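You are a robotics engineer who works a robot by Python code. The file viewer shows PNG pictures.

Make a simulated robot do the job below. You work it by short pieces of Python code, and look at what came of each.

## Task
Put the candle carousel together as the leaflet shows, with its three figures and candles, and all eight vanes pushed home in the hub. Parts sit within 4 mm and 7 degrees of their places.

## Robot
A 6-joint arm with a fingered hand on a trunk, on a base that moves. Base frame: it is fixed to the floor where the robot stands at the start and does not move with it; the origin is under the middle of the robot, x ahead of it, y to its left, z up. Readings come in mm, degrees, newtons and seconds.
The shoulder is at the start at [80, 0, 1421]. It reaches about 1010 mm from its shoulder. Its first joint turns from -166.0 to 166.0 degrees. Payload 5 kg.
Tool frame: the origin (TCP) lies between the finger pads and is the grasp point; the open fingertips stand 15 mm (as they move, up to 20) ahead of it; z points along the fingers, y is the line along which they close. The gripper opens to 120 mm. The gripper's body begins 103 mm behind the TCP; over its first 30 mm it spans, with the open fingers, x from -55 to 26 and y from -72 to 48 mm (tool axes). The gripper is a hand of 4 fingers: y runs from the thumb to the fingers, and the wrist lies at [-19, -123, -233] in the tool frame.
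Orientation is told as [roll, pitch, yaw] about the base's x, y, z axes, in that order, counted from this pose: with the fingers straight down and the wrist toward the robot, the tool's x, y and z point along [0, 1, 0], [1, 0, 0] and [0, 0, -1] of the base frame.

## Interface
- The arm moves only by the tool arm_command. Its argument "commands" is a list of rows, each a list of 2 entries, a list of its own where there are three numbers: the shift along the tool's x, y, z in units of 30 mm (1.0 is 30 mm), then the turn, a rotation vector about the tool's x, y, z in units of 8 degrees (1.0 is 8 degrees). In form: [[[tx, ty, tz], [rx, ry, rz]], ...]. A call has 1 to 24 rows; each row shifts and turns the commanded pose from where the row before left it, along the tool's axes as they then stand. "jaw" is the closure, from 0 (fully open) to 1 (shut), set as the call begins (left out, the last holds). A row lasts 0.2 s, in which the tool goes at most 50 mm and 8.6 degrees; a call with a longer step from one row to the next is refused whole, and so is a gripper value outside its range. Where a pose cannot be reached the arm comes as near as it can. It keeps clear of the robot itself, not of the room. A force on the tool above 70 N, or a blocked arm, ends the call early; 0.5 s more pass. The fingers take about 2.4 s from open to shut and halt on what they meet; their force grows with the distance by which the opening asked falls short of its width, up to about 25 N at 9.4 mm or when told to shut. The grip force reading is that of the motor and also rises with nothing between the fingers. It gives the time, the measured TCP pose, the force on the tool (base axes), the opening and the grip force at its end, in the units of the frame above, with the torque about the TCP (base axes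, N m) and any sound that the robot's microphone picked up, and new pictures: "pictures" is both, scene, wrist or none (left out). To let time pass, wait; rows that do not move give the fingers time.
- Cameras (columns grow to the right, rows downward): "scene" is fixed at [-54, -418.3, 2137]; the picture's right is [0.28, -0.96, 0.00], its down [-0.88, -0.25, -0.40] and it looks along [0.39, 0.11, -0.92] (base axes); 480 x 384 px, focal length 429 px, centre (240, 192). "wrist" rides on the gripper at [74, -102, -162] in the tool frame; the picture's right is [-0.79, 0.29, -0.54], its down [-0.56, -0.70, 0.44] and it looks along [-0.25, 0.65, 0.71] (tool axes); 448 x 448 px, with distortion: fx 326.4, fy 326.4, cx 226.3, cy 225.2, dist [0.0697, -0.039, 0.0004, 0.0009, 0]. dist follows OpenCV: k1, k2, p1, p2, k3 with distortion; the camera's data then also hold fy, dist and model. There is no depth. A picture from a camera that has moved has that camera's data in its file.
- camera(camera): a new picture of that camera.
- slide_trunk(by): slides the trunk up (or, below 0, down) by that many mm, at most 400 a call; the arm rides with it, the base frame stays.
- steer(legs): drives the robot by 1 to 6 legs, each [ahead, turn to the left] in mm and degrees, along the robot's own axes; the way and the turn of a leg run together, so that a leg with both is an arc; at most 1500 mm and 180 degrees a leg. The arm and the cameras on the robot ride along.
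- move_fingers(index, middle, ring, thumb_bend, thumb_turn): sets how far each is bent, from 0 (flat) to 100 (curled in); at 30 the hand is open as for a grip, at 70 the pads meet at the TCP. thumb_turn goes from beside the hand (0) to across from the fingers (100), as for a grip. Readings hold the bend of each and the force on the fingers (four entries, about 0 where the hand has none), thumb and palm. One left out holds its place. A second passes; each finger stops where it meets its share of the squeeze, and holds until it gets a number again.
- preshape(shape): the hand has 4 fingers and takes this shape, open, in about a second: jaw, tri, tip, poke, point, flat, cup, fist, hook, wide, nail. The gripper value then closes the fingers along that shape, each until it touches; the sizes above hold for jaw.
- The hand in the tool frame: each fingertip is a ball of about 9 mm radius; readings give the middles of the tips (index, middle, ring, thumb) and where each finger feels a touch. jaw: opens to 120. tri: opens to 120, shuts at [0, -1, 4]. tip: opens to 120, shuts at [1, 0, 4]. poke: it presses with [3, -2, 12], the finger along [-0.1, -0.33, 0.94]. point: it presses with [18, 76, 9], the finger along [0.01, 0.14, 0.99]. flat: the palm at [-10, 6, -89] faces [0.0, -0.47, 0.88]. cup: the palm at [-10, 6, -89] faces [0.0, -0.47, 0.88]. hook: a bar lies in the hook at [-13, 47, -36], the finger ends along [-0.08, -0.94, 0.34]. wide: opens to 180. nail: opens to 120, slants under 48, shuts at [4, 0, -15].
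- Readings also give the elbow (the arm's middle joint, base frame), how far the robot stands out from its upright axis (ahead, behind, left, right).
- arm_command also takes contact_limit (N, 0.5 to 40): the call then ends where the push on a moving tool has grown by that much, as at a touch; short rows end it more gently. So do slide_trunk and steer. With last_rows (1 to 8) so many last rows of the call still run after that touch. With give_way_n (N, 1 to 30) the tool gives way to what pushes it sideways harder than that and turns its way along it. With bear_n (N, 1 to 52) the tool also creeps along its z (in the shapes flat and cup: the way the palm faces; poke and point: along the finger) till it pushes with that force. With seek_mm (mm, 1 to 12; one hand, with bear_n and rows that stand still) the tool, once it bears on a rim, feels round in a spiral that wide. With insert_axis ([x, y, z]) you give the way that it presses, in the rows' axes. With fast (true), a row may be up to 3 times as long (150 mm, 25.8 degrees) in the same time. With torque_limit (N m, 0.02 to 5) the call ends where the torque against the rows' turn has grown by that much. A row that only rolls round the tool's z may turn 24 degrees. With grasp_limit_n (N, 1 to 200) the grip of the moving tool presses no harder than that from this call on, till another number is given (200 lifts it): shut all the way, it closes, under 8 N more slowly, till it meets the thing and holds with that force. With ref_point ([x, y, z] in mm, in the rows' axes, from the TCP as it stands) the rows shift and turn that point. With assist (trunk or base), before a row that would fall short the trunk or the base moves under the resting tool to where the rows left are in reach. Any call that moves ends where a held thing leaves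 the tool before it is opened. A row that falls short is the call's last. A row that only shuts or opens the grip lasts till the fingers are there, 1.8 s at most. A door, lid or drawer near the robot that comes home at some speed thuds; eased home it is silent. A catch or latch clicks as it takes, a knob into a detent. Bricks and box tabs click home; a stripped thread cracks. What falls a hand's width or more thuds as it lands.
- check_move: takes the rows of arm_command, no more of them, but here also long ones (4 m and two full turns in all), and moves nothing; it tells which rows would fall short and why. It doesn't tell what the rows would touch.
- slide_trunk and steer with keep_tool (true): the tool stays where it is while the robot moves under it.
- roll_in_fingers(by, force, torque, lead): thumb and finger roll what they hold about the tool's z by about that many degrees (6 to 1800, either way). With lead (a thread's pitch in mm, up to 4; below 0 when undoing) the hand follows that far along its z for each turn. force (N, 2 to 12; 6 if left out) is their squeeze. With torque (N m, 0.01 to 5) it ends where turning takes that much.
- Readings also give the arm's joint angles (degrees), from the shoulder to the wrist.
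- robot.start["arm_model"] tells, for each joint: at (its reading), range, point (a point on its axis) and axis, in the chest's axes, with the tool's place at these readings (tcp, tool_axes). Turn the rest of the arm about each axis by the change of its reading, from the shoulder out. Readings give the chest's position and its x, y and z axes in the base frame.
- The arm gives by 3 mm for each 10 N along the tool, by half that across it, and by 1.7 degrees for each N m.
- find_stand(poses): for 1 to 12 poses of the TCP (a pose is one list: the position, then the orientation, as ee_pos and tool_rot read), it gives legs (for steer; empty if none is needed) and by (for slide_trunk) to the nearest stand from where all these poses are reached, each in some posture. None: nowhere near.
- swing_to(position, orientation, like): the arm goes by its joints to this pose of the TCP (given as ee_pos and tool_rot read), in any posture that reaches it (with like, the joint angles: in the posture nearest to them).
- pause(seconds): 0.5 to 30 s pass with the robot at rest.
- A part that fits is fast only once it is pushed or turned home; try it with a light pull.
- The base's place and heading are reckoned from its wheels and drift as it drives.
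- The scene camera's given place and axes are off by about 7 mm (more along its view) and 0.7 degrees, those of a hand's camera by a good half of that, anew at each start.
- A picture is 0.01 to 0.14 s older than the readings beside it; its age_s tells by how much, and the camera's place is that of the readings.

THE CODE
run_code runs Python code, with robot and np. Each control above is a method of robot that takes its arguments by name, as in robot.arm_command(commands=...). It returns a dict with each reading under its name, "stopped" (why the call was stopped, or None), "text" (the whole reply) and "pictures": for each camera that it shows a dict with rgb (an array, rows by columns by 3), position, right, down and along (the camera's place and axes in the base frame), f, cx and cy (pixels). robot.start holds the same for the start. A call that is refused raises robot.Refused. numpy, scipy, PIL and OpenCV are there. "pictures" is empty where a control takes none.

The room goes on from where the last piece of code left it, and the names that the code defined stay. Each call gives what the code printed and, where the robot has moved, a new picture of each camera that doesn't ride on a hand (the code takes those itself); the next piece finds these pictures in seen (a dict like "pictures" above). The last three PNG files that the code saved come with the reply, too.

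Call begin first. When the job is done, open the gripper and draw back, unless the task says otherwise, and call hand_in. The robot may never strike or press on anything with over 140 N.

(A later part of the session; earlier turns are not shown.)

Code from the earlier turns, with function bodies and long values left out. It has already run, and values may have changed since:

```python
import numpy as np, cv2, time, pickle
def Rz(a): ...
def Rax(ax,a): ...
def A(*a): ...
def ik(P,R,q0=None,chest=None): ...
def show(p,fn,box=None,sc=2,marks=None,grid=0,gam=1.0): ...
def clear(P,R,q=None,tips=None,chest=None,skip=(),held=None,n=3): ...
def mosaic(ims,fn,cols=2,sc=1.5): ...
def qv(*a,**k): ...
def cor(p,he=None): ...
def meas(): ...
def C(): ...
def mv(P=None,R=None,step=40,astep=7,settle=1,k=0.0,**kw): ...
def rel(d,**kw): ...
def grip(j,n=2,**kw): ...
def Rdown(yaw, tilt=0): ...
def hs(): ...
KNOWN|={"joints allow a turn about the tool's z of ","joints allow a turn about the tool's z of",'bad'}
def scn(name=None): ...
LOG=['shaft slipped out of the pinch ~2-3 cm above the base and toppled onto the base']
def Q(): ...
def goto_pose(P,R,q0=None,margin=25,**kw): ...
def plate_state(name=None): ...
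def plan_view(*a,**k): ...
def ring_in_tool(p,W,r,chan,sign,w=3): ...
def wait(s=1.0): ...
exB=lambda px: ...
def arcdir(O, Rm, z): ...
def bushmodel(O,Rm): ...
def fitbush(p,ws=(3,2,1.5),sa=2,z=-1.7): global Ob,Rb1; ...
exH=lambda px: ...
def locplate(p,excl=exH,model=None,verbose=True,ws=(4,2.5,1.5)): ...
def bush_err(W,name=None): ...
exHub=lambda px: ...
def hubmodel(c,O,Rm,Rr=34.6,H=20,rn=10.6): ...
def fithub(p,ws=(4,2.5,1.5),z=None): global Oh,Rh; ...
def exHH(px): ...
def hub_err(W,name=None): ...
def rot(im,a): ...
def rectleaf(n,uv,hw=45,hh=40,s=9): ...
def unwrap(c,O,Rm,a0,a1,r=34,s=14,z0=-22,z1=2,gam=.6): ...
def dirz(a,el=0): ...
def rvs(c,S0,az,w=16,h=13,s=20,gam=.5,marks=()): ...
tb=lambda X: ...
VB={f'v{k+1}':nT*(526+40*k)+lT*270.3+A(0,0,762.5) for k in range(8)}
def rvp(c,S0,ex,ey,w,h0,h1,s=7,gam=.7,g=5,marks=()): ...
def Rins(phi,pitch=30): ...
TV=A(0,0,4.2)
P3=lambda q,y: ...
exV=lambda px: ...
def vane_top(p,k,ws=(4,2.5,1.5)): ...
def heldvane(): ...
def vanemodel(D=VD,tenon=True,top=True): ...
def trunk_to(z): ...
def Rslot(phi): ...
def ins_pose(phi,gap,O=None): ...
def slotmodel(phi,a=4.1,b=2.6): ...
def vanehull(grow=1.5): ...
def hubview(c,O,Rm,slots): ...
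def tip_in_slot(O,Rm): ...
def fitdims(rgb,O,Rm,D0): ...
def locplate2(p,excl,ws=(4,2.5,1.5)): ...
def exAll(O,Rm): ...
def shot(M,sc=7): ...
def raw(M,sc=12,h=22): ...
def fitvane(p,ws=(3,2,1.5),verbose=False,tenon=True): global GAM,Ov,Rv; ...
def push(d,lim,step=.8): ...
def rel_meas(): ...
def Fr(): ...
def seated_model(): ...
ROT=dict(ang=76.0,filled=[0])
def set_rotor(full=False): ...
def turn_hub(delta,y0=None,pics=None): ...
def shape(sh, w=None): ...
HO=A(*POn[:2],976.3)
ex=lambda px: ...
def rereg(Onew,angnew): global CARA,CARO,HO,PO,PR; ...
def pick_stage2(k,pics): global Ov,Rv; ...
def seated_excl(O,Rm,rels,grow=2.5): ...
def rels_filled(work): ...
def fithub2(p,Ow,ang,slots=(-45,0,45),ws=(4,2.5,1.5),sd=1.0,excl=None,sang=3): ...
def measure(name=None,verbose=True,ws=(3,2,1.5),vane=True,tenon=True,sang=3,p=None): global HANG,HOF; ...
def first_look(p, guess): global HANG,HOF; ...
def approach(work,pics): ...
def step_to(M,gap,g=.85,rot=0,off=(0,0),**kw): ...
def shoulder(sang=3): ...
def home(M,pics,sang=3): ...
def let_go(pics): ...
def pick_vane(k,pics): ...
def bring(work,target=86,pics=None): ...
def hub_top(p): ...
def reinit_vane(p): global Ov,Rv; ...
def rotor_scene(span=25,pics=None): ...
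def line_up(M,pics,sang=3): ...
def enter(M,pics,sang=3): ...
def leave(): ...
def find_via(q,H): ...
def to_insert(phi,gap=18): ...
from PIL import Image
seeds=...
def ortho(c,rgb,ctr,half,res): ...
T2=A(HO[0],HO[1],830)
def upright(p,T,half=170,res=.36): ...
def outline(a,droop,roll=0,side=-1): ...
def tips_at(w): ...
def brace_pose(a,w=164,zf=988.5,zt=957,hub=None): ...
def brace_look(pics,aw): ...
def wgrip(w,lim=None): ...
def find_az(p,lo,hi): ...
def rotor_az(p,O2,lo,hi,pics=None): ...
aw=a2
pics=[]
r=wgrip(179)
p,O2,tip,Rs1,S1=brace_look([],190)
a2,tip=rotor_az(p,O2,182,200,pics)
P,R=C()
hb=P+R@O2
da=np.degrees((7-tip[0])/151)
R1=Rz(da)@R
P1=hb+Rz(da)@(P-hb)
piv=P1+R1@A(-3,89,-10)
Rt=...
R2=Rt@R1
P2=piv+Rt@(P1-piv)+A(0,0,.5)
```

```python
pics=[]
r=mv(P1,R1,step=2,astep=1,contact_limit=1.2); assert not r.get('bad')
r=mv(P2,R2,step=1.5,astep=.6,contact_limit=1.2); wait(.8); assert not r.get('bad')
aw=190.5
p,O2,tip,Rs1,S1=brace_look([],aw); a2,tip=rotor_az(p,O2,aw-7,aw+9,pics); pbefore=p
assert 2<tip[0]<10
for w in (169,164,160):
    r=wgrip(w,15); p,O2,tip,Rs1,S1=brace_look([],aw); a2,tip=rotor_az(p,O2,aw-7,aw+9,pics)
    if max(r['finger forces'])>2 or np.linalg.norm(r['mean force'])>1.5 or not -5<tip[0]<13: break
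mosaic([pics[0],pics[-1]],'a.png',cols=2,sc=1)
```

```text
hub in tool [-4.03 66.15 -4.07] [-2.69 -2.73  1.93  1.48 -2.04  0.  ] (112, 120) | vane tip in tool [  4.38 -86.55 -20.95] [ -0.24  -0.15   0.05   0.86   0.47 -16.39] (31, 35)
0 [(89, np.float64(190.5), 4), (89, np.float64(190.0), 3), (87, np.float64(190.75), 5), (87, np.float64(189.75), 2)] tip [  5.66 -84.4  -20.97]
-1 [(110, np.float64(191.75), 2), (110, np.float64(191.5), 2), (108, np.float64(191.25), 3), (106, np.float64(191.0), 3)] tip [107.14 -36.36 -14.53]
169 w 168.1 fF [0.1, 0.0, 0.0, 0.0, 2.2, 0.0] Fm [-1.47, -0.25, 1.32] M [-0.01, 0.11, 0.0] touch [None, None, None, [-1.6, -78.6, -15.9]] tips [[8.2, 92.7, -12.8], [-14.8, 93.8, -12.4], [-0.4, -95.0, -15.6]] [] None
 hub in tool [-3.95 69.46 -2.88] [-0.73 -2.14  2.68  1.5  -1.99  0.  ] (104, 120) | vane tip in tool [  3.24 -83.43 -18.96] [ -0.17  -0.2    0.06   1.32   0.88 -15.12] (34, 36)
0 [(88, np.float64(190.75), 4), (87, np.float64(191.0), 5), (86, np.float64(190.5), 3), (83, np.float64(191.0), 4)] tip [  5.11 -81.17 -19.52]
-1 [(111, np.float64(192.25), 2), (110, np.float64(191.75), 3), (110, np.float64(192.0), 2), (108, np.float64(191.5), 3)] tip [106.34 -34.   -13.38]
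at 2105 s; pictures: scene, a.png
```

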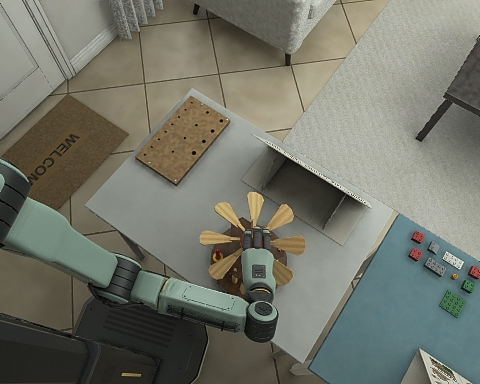

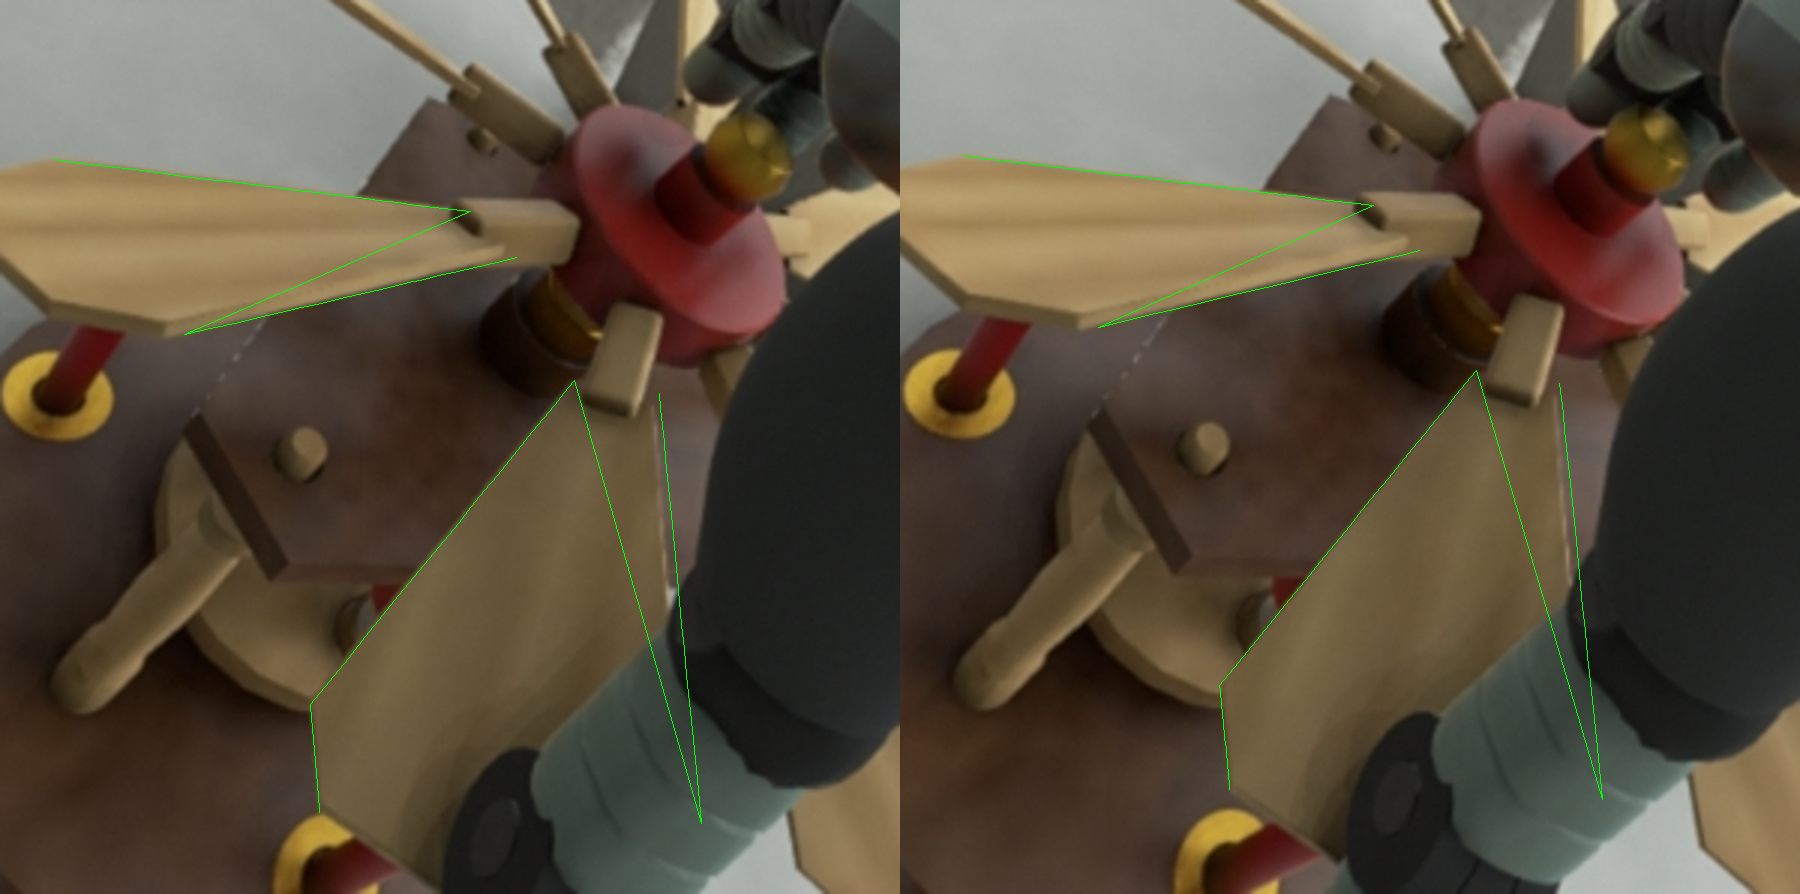

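```python
pics=[]
def loads():
    F=[];Mm=[]
    for i in range(3):
        r=wait(.5); F.append(r['mean force']); Mm.append(r['moment'])
    F=np.mean(F,0); Mm=np.mean(Mm,0); P,R=meas(); mx=Mm@R[:,0]
    print('   F',F,'Mx %.2f'%mx,'fF',r['finger forces'],'w',r['gripper_width'],r.get('touch'),[(k,r[k]) for k in r if k not in KNOWN and k not in('mean force','touch')]); return F,mx,r
def lift_thumb(d):
    P,R=C(); piv=P+R@A(-3,89,-10); Rt=Rax(R[:,0],np.degrees(d/175))
    if ((Rt@(R@A(0,-180,0)))[2]-(R@A(0,-180,0))[2])<0: Rt=Rt.T
    return mv(piv+Rt@(P-piv),Rt@R,step=.6,astep=.3,settle=2)
F,mx,r=loads()
r=wgrip(165.5,15); F,mx,r=loads()
if F[2]>1: lift_thumb(1.5); F,mx,r=loads()
p,O2,tip,Rs1,S1=brace_look([],aw); a2,tip=rotor_az(p,O2,aw-7,aw+9,pics)
mosaic(pics[-1:],'a.png',cols=1,sc=1)
```

```text
F [-1.66 -0.42  1.95] Mx 0.18 fF [0.2, 0.1, 0.0, 0.1, 2.8, 0.0] w 169.9 [None, None, None, [-3.2, -77.9, -15.7]] []
165.5 w 165.3 fF [0.4, 0.1, 0.0, 0.0, 2.5, 0.0] Fm [-1.17, -0.29, 1.92] M [-0.05, 0.11, 0.0] touch [None, None, None, [-1.8, -82.8, -12.1]] tips [[7.8, 91.4, -12.2], [-14.3, 92.1, -11.4], [0.2, -94.3, -13.2]] [] None
   F [-1.79 -0.31  1.87] Mx 0.16 fF [0.1, 0.0, 0.1, 0.1, 2.0, 0.1] w 165.3 [None, None, None, [-1.5, -81.2, -11.8]] []
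   F [-0.6  -0.02  0.64] Mx 0.05 fF [0.1, 0.0, 0.0, 0.1, 0.8, 0.0] w 165.7 [None, None, None, [-2.6, -81.7, -12.0]] []
 hub in tool [-4.07 67.48 -2.68] [-2.25 -2.99  3.2   1.4  -1.69  0.  ] (104, 117) | vane tip in tool [  2.47 -87.84 -22.52] [ 0.36 -0.14  3.08  0.01  1.81  0.48] (28, 33)
0 [(82, np.float64(192.75), 3), (78, np.float64(192.5), 2), (78, np.float64(193.0), 4), (77, np.float64(192.25), 2)] tip [ -0.16 -83.1  -20.69]
-1 [(112, np.float64(194.25), 2), (111, np.float64(193.75), 3), (110, np.float64(194.0), 2), (109, np.float64(193.5), 3)] tip [102.64 -39.61 -13.75]
at 2113 s; pictures: scene, a.png
```

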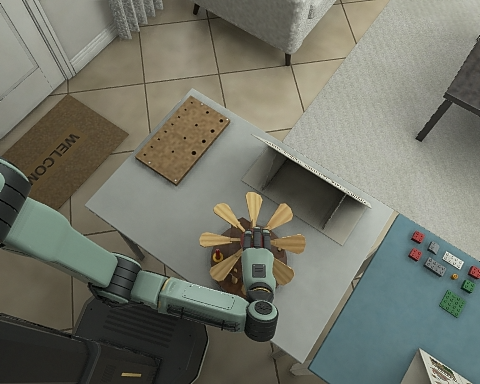

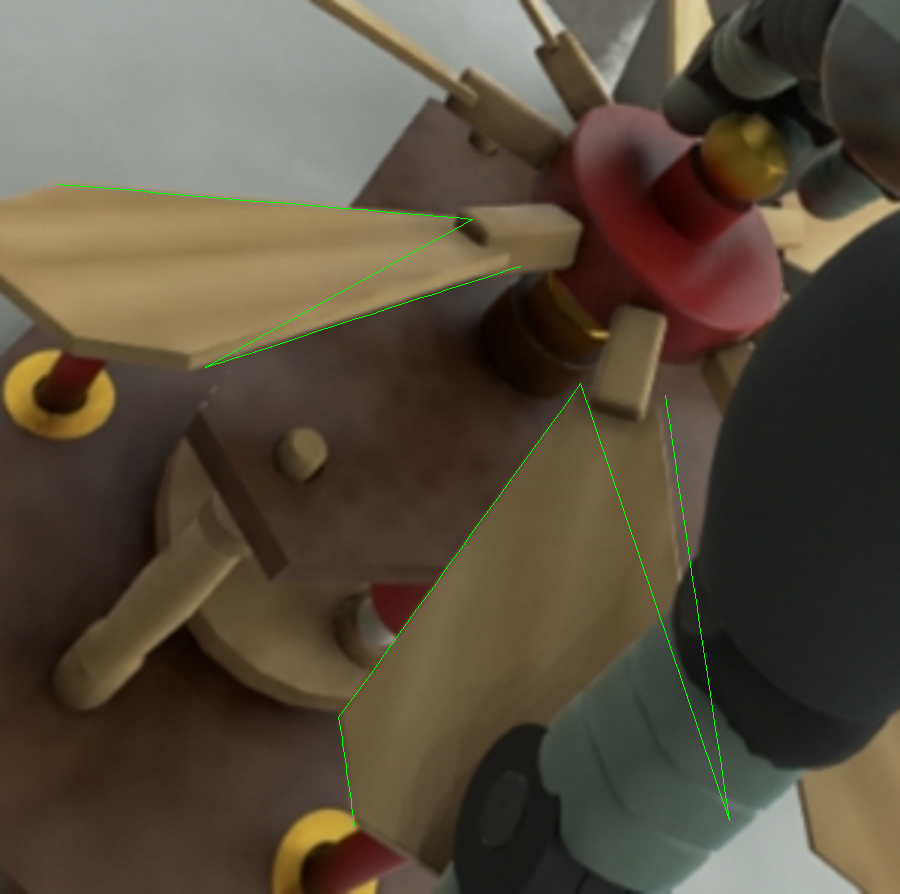

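```python
LOG.append('tried a braced squeeze (thumb on vane tip, fingers behind hub boss) for a firmer push: thumb slid off at 1-3 N, rotor turned ~20 deg, no harm')
r=wgrip(172); r=wgrip(179); wait(1)
r=rel((0,0,20),step=3,contact_limit=1.5); assert not r.get('bad')
r=rel((0,0,70),step=12,contact_limit=2); assert not r.get('bad')
ROT['ang']+=19; set_rotor(True)
Rp=Rdown(-18.9,0)
goto_pose(VB['v2']+A(-60,0,118+40+130)-Rp@TV,Rp,q0=[0,15,0,70,-15,-50,25]); print(C()[0],Q())
shape('flat'); pics=[]; rotor_scene(pics=pics); pics[0].save('b.png')
p=qv('top2',HO+A(0,0,-5),90,88,250,uvs=((130,320),(120,340)),seeds=seeds,margin=20); c=cor(p)
Image.fromarray(ortho(c,p['rgb'],HO+A(0,0,-6),75,0.15)).save('a.png')
```

```text
172 w 172.5 fF [0.0, 0.0, 0.1, 0.0, 0.0, 0.0] Fm [-0.15, -0.09, -0.07] M [0.02, 0.02, 0.04] touch None tips [[8.5, 94.2, -14.8], [-13.6, 95.6, -14.0], [0.0, -96.2, -16.0]] [] None
179 w 179.0 fF [0.0, 0.0, 0.0, 0.0, 0.0, 0.1] Fm [0.13, -0.01, 0.09] M [0.0, 0.0, -0.01] touch None tips [[8.8, 98.4, -18.9], [-13.9, 98.4, -17.6], [-0.4, -99.2, -19.7]] [] None
[ 563.17   72.55 1054.61] [-14.7   2.6   0.  116.7 -19.3 -87.3  28.6]
 rotor off by 1.9 score 0.84
top2 (array([ 68.03,   0.08,   0.  , 117.71,  -7.74, -94.36,  43.21]), (120, 340), 90, (31.6, 'rotor', 'f1')) None
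at 2134 s; pictures: scene, b.png, a.png
```

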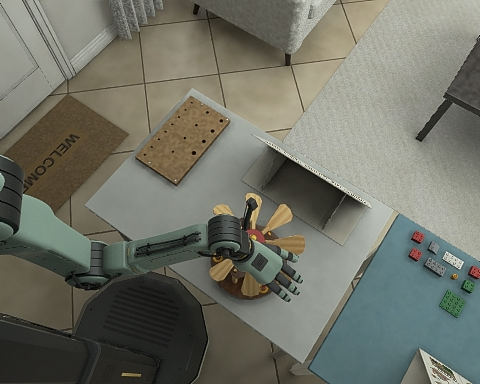

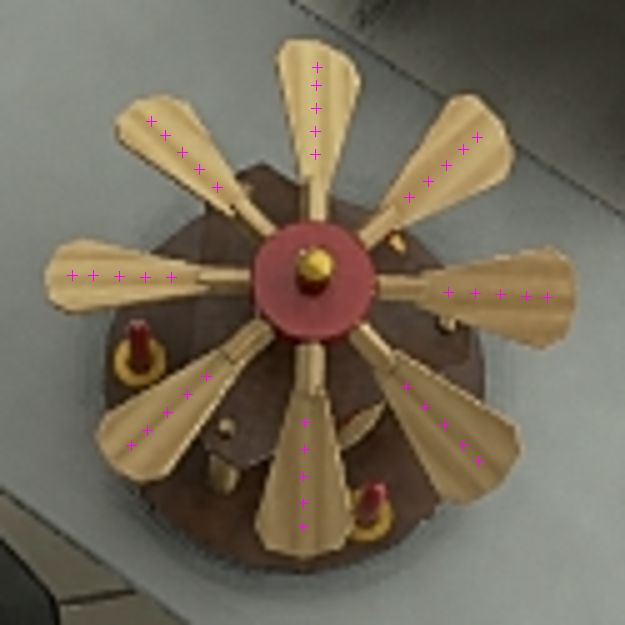

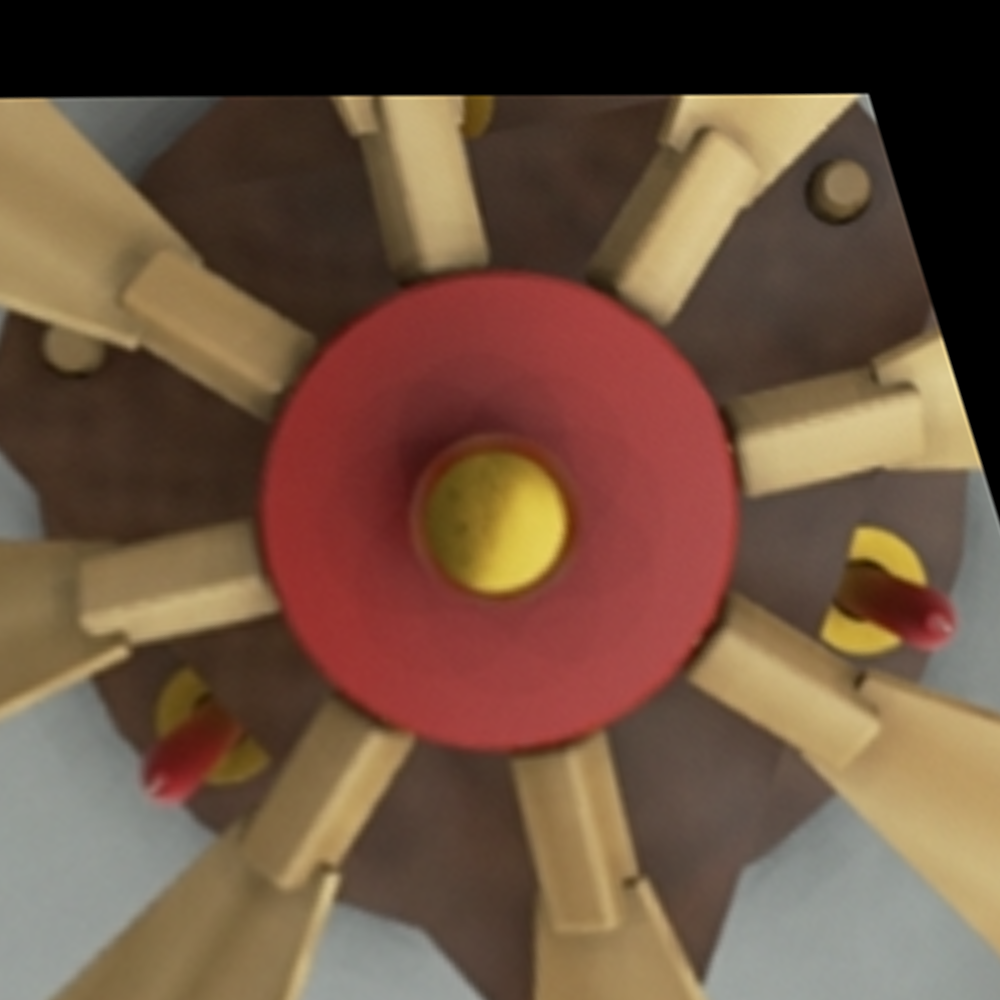

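```python
r=rel((0,0,40),step=15)
p=qv('side3',T2+A(0,0,30),85,15,400,uvs=((130,300),(140,290),(150,280)),seeds=seeds,margin=30)
upright(p,T2+A(0,0,40),half=190,res=.4).save('a.png')
goto_pose(VB['v2']+A(-60,0,118+40+130)-Rp@TV,Rp,q0=[0,15,0,70,-15,-50,25])
shape('jaw'); grip(0.0,n=3); r=wait(3); hs(); print(C()[0],clear(*meas(),Q()))
s_=scn(); show(s_,None,sc=2).save('b.png')
Image.fromarray(robot.start['pictures']['scene']['rgb']).resize((960,768),Image.BICUBIC).save('c.png')
```

```text
side3 (array([ -6.34, -12.18,   0.  ,  95.92, -66.32, -88.12,   9.29]), (150, 280), 240, (31.3, 'rotor', 'f2')) None
w 113.5 ff 0.0 tips [7.9, 69.0, 4.2] [-14.2, 69.6, 5.0] [0.2, -69.8, 2.0] fF [0.1, 0.0, 0.0, 0.0, 0.0, 0.0] F [0.6, -0.5, 1.1] M [0.0, 0.05, 0.01] [('mean force', [0.04, -0.13, 0.09])]
[ 562.97   72.   1054.95] [(261.0, 'rotor', 'uarm'), (278.4, 'rack', 'f1'), (295.5, 'leaflet', 'f2')]
at 2150 s; pictures: scene, a.png, b.png, c.png
```

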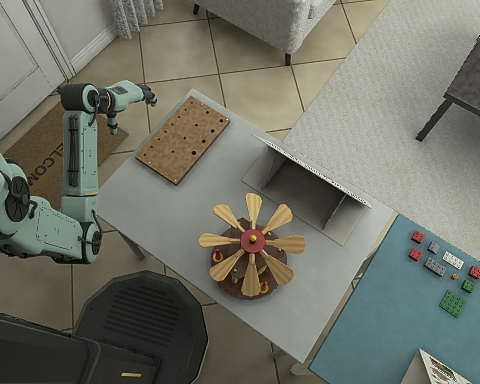

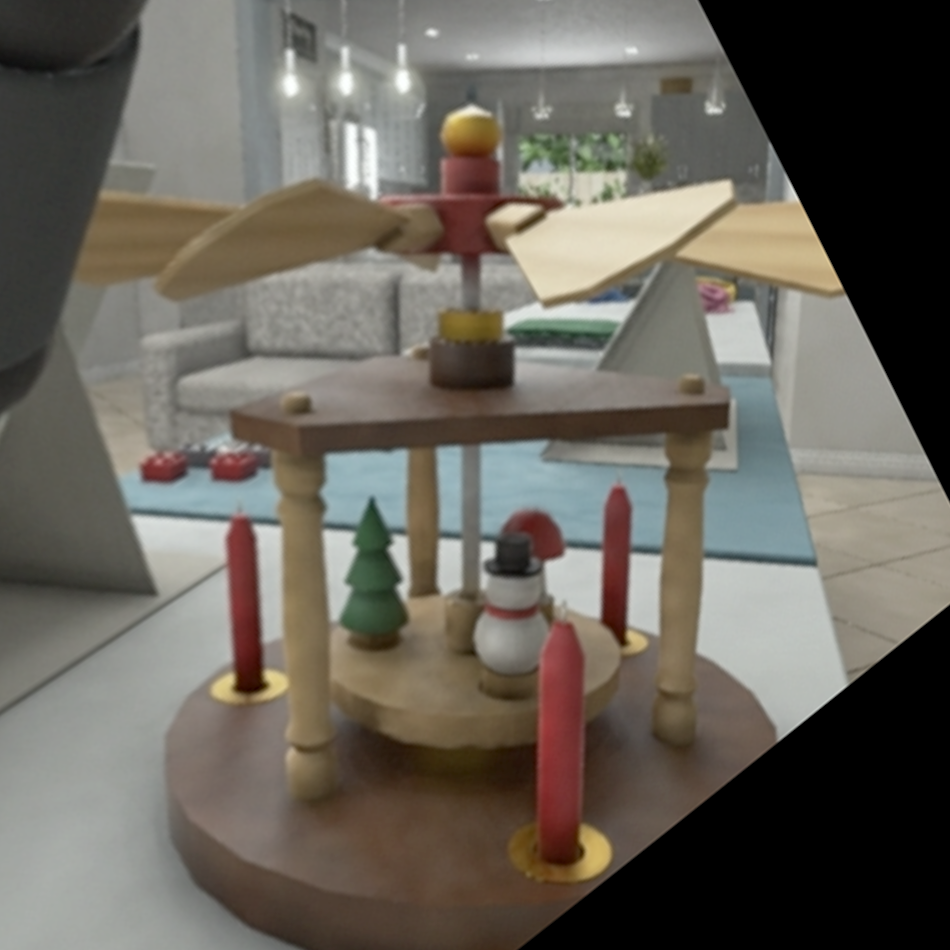

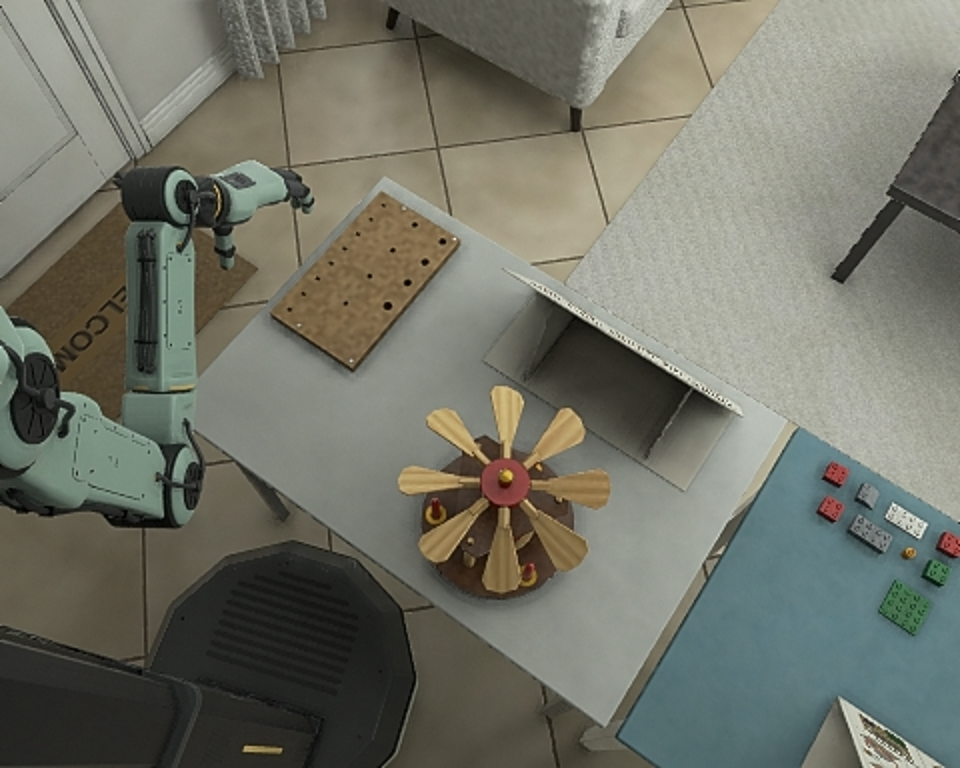

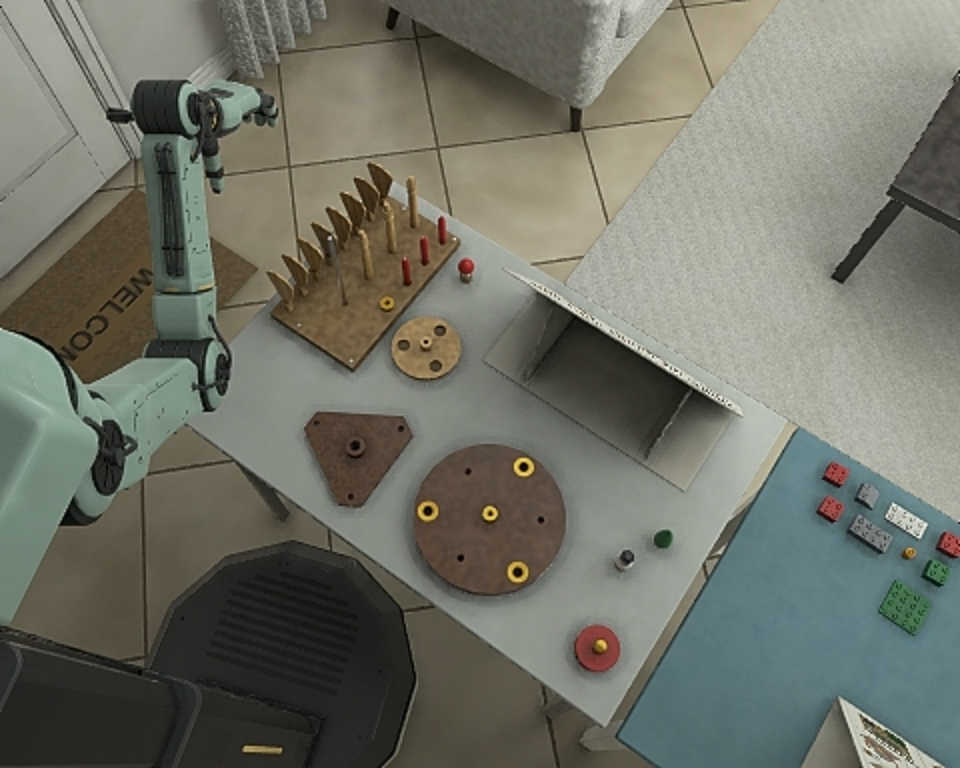

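Request:
hand_in()

```text
Handed in.
```

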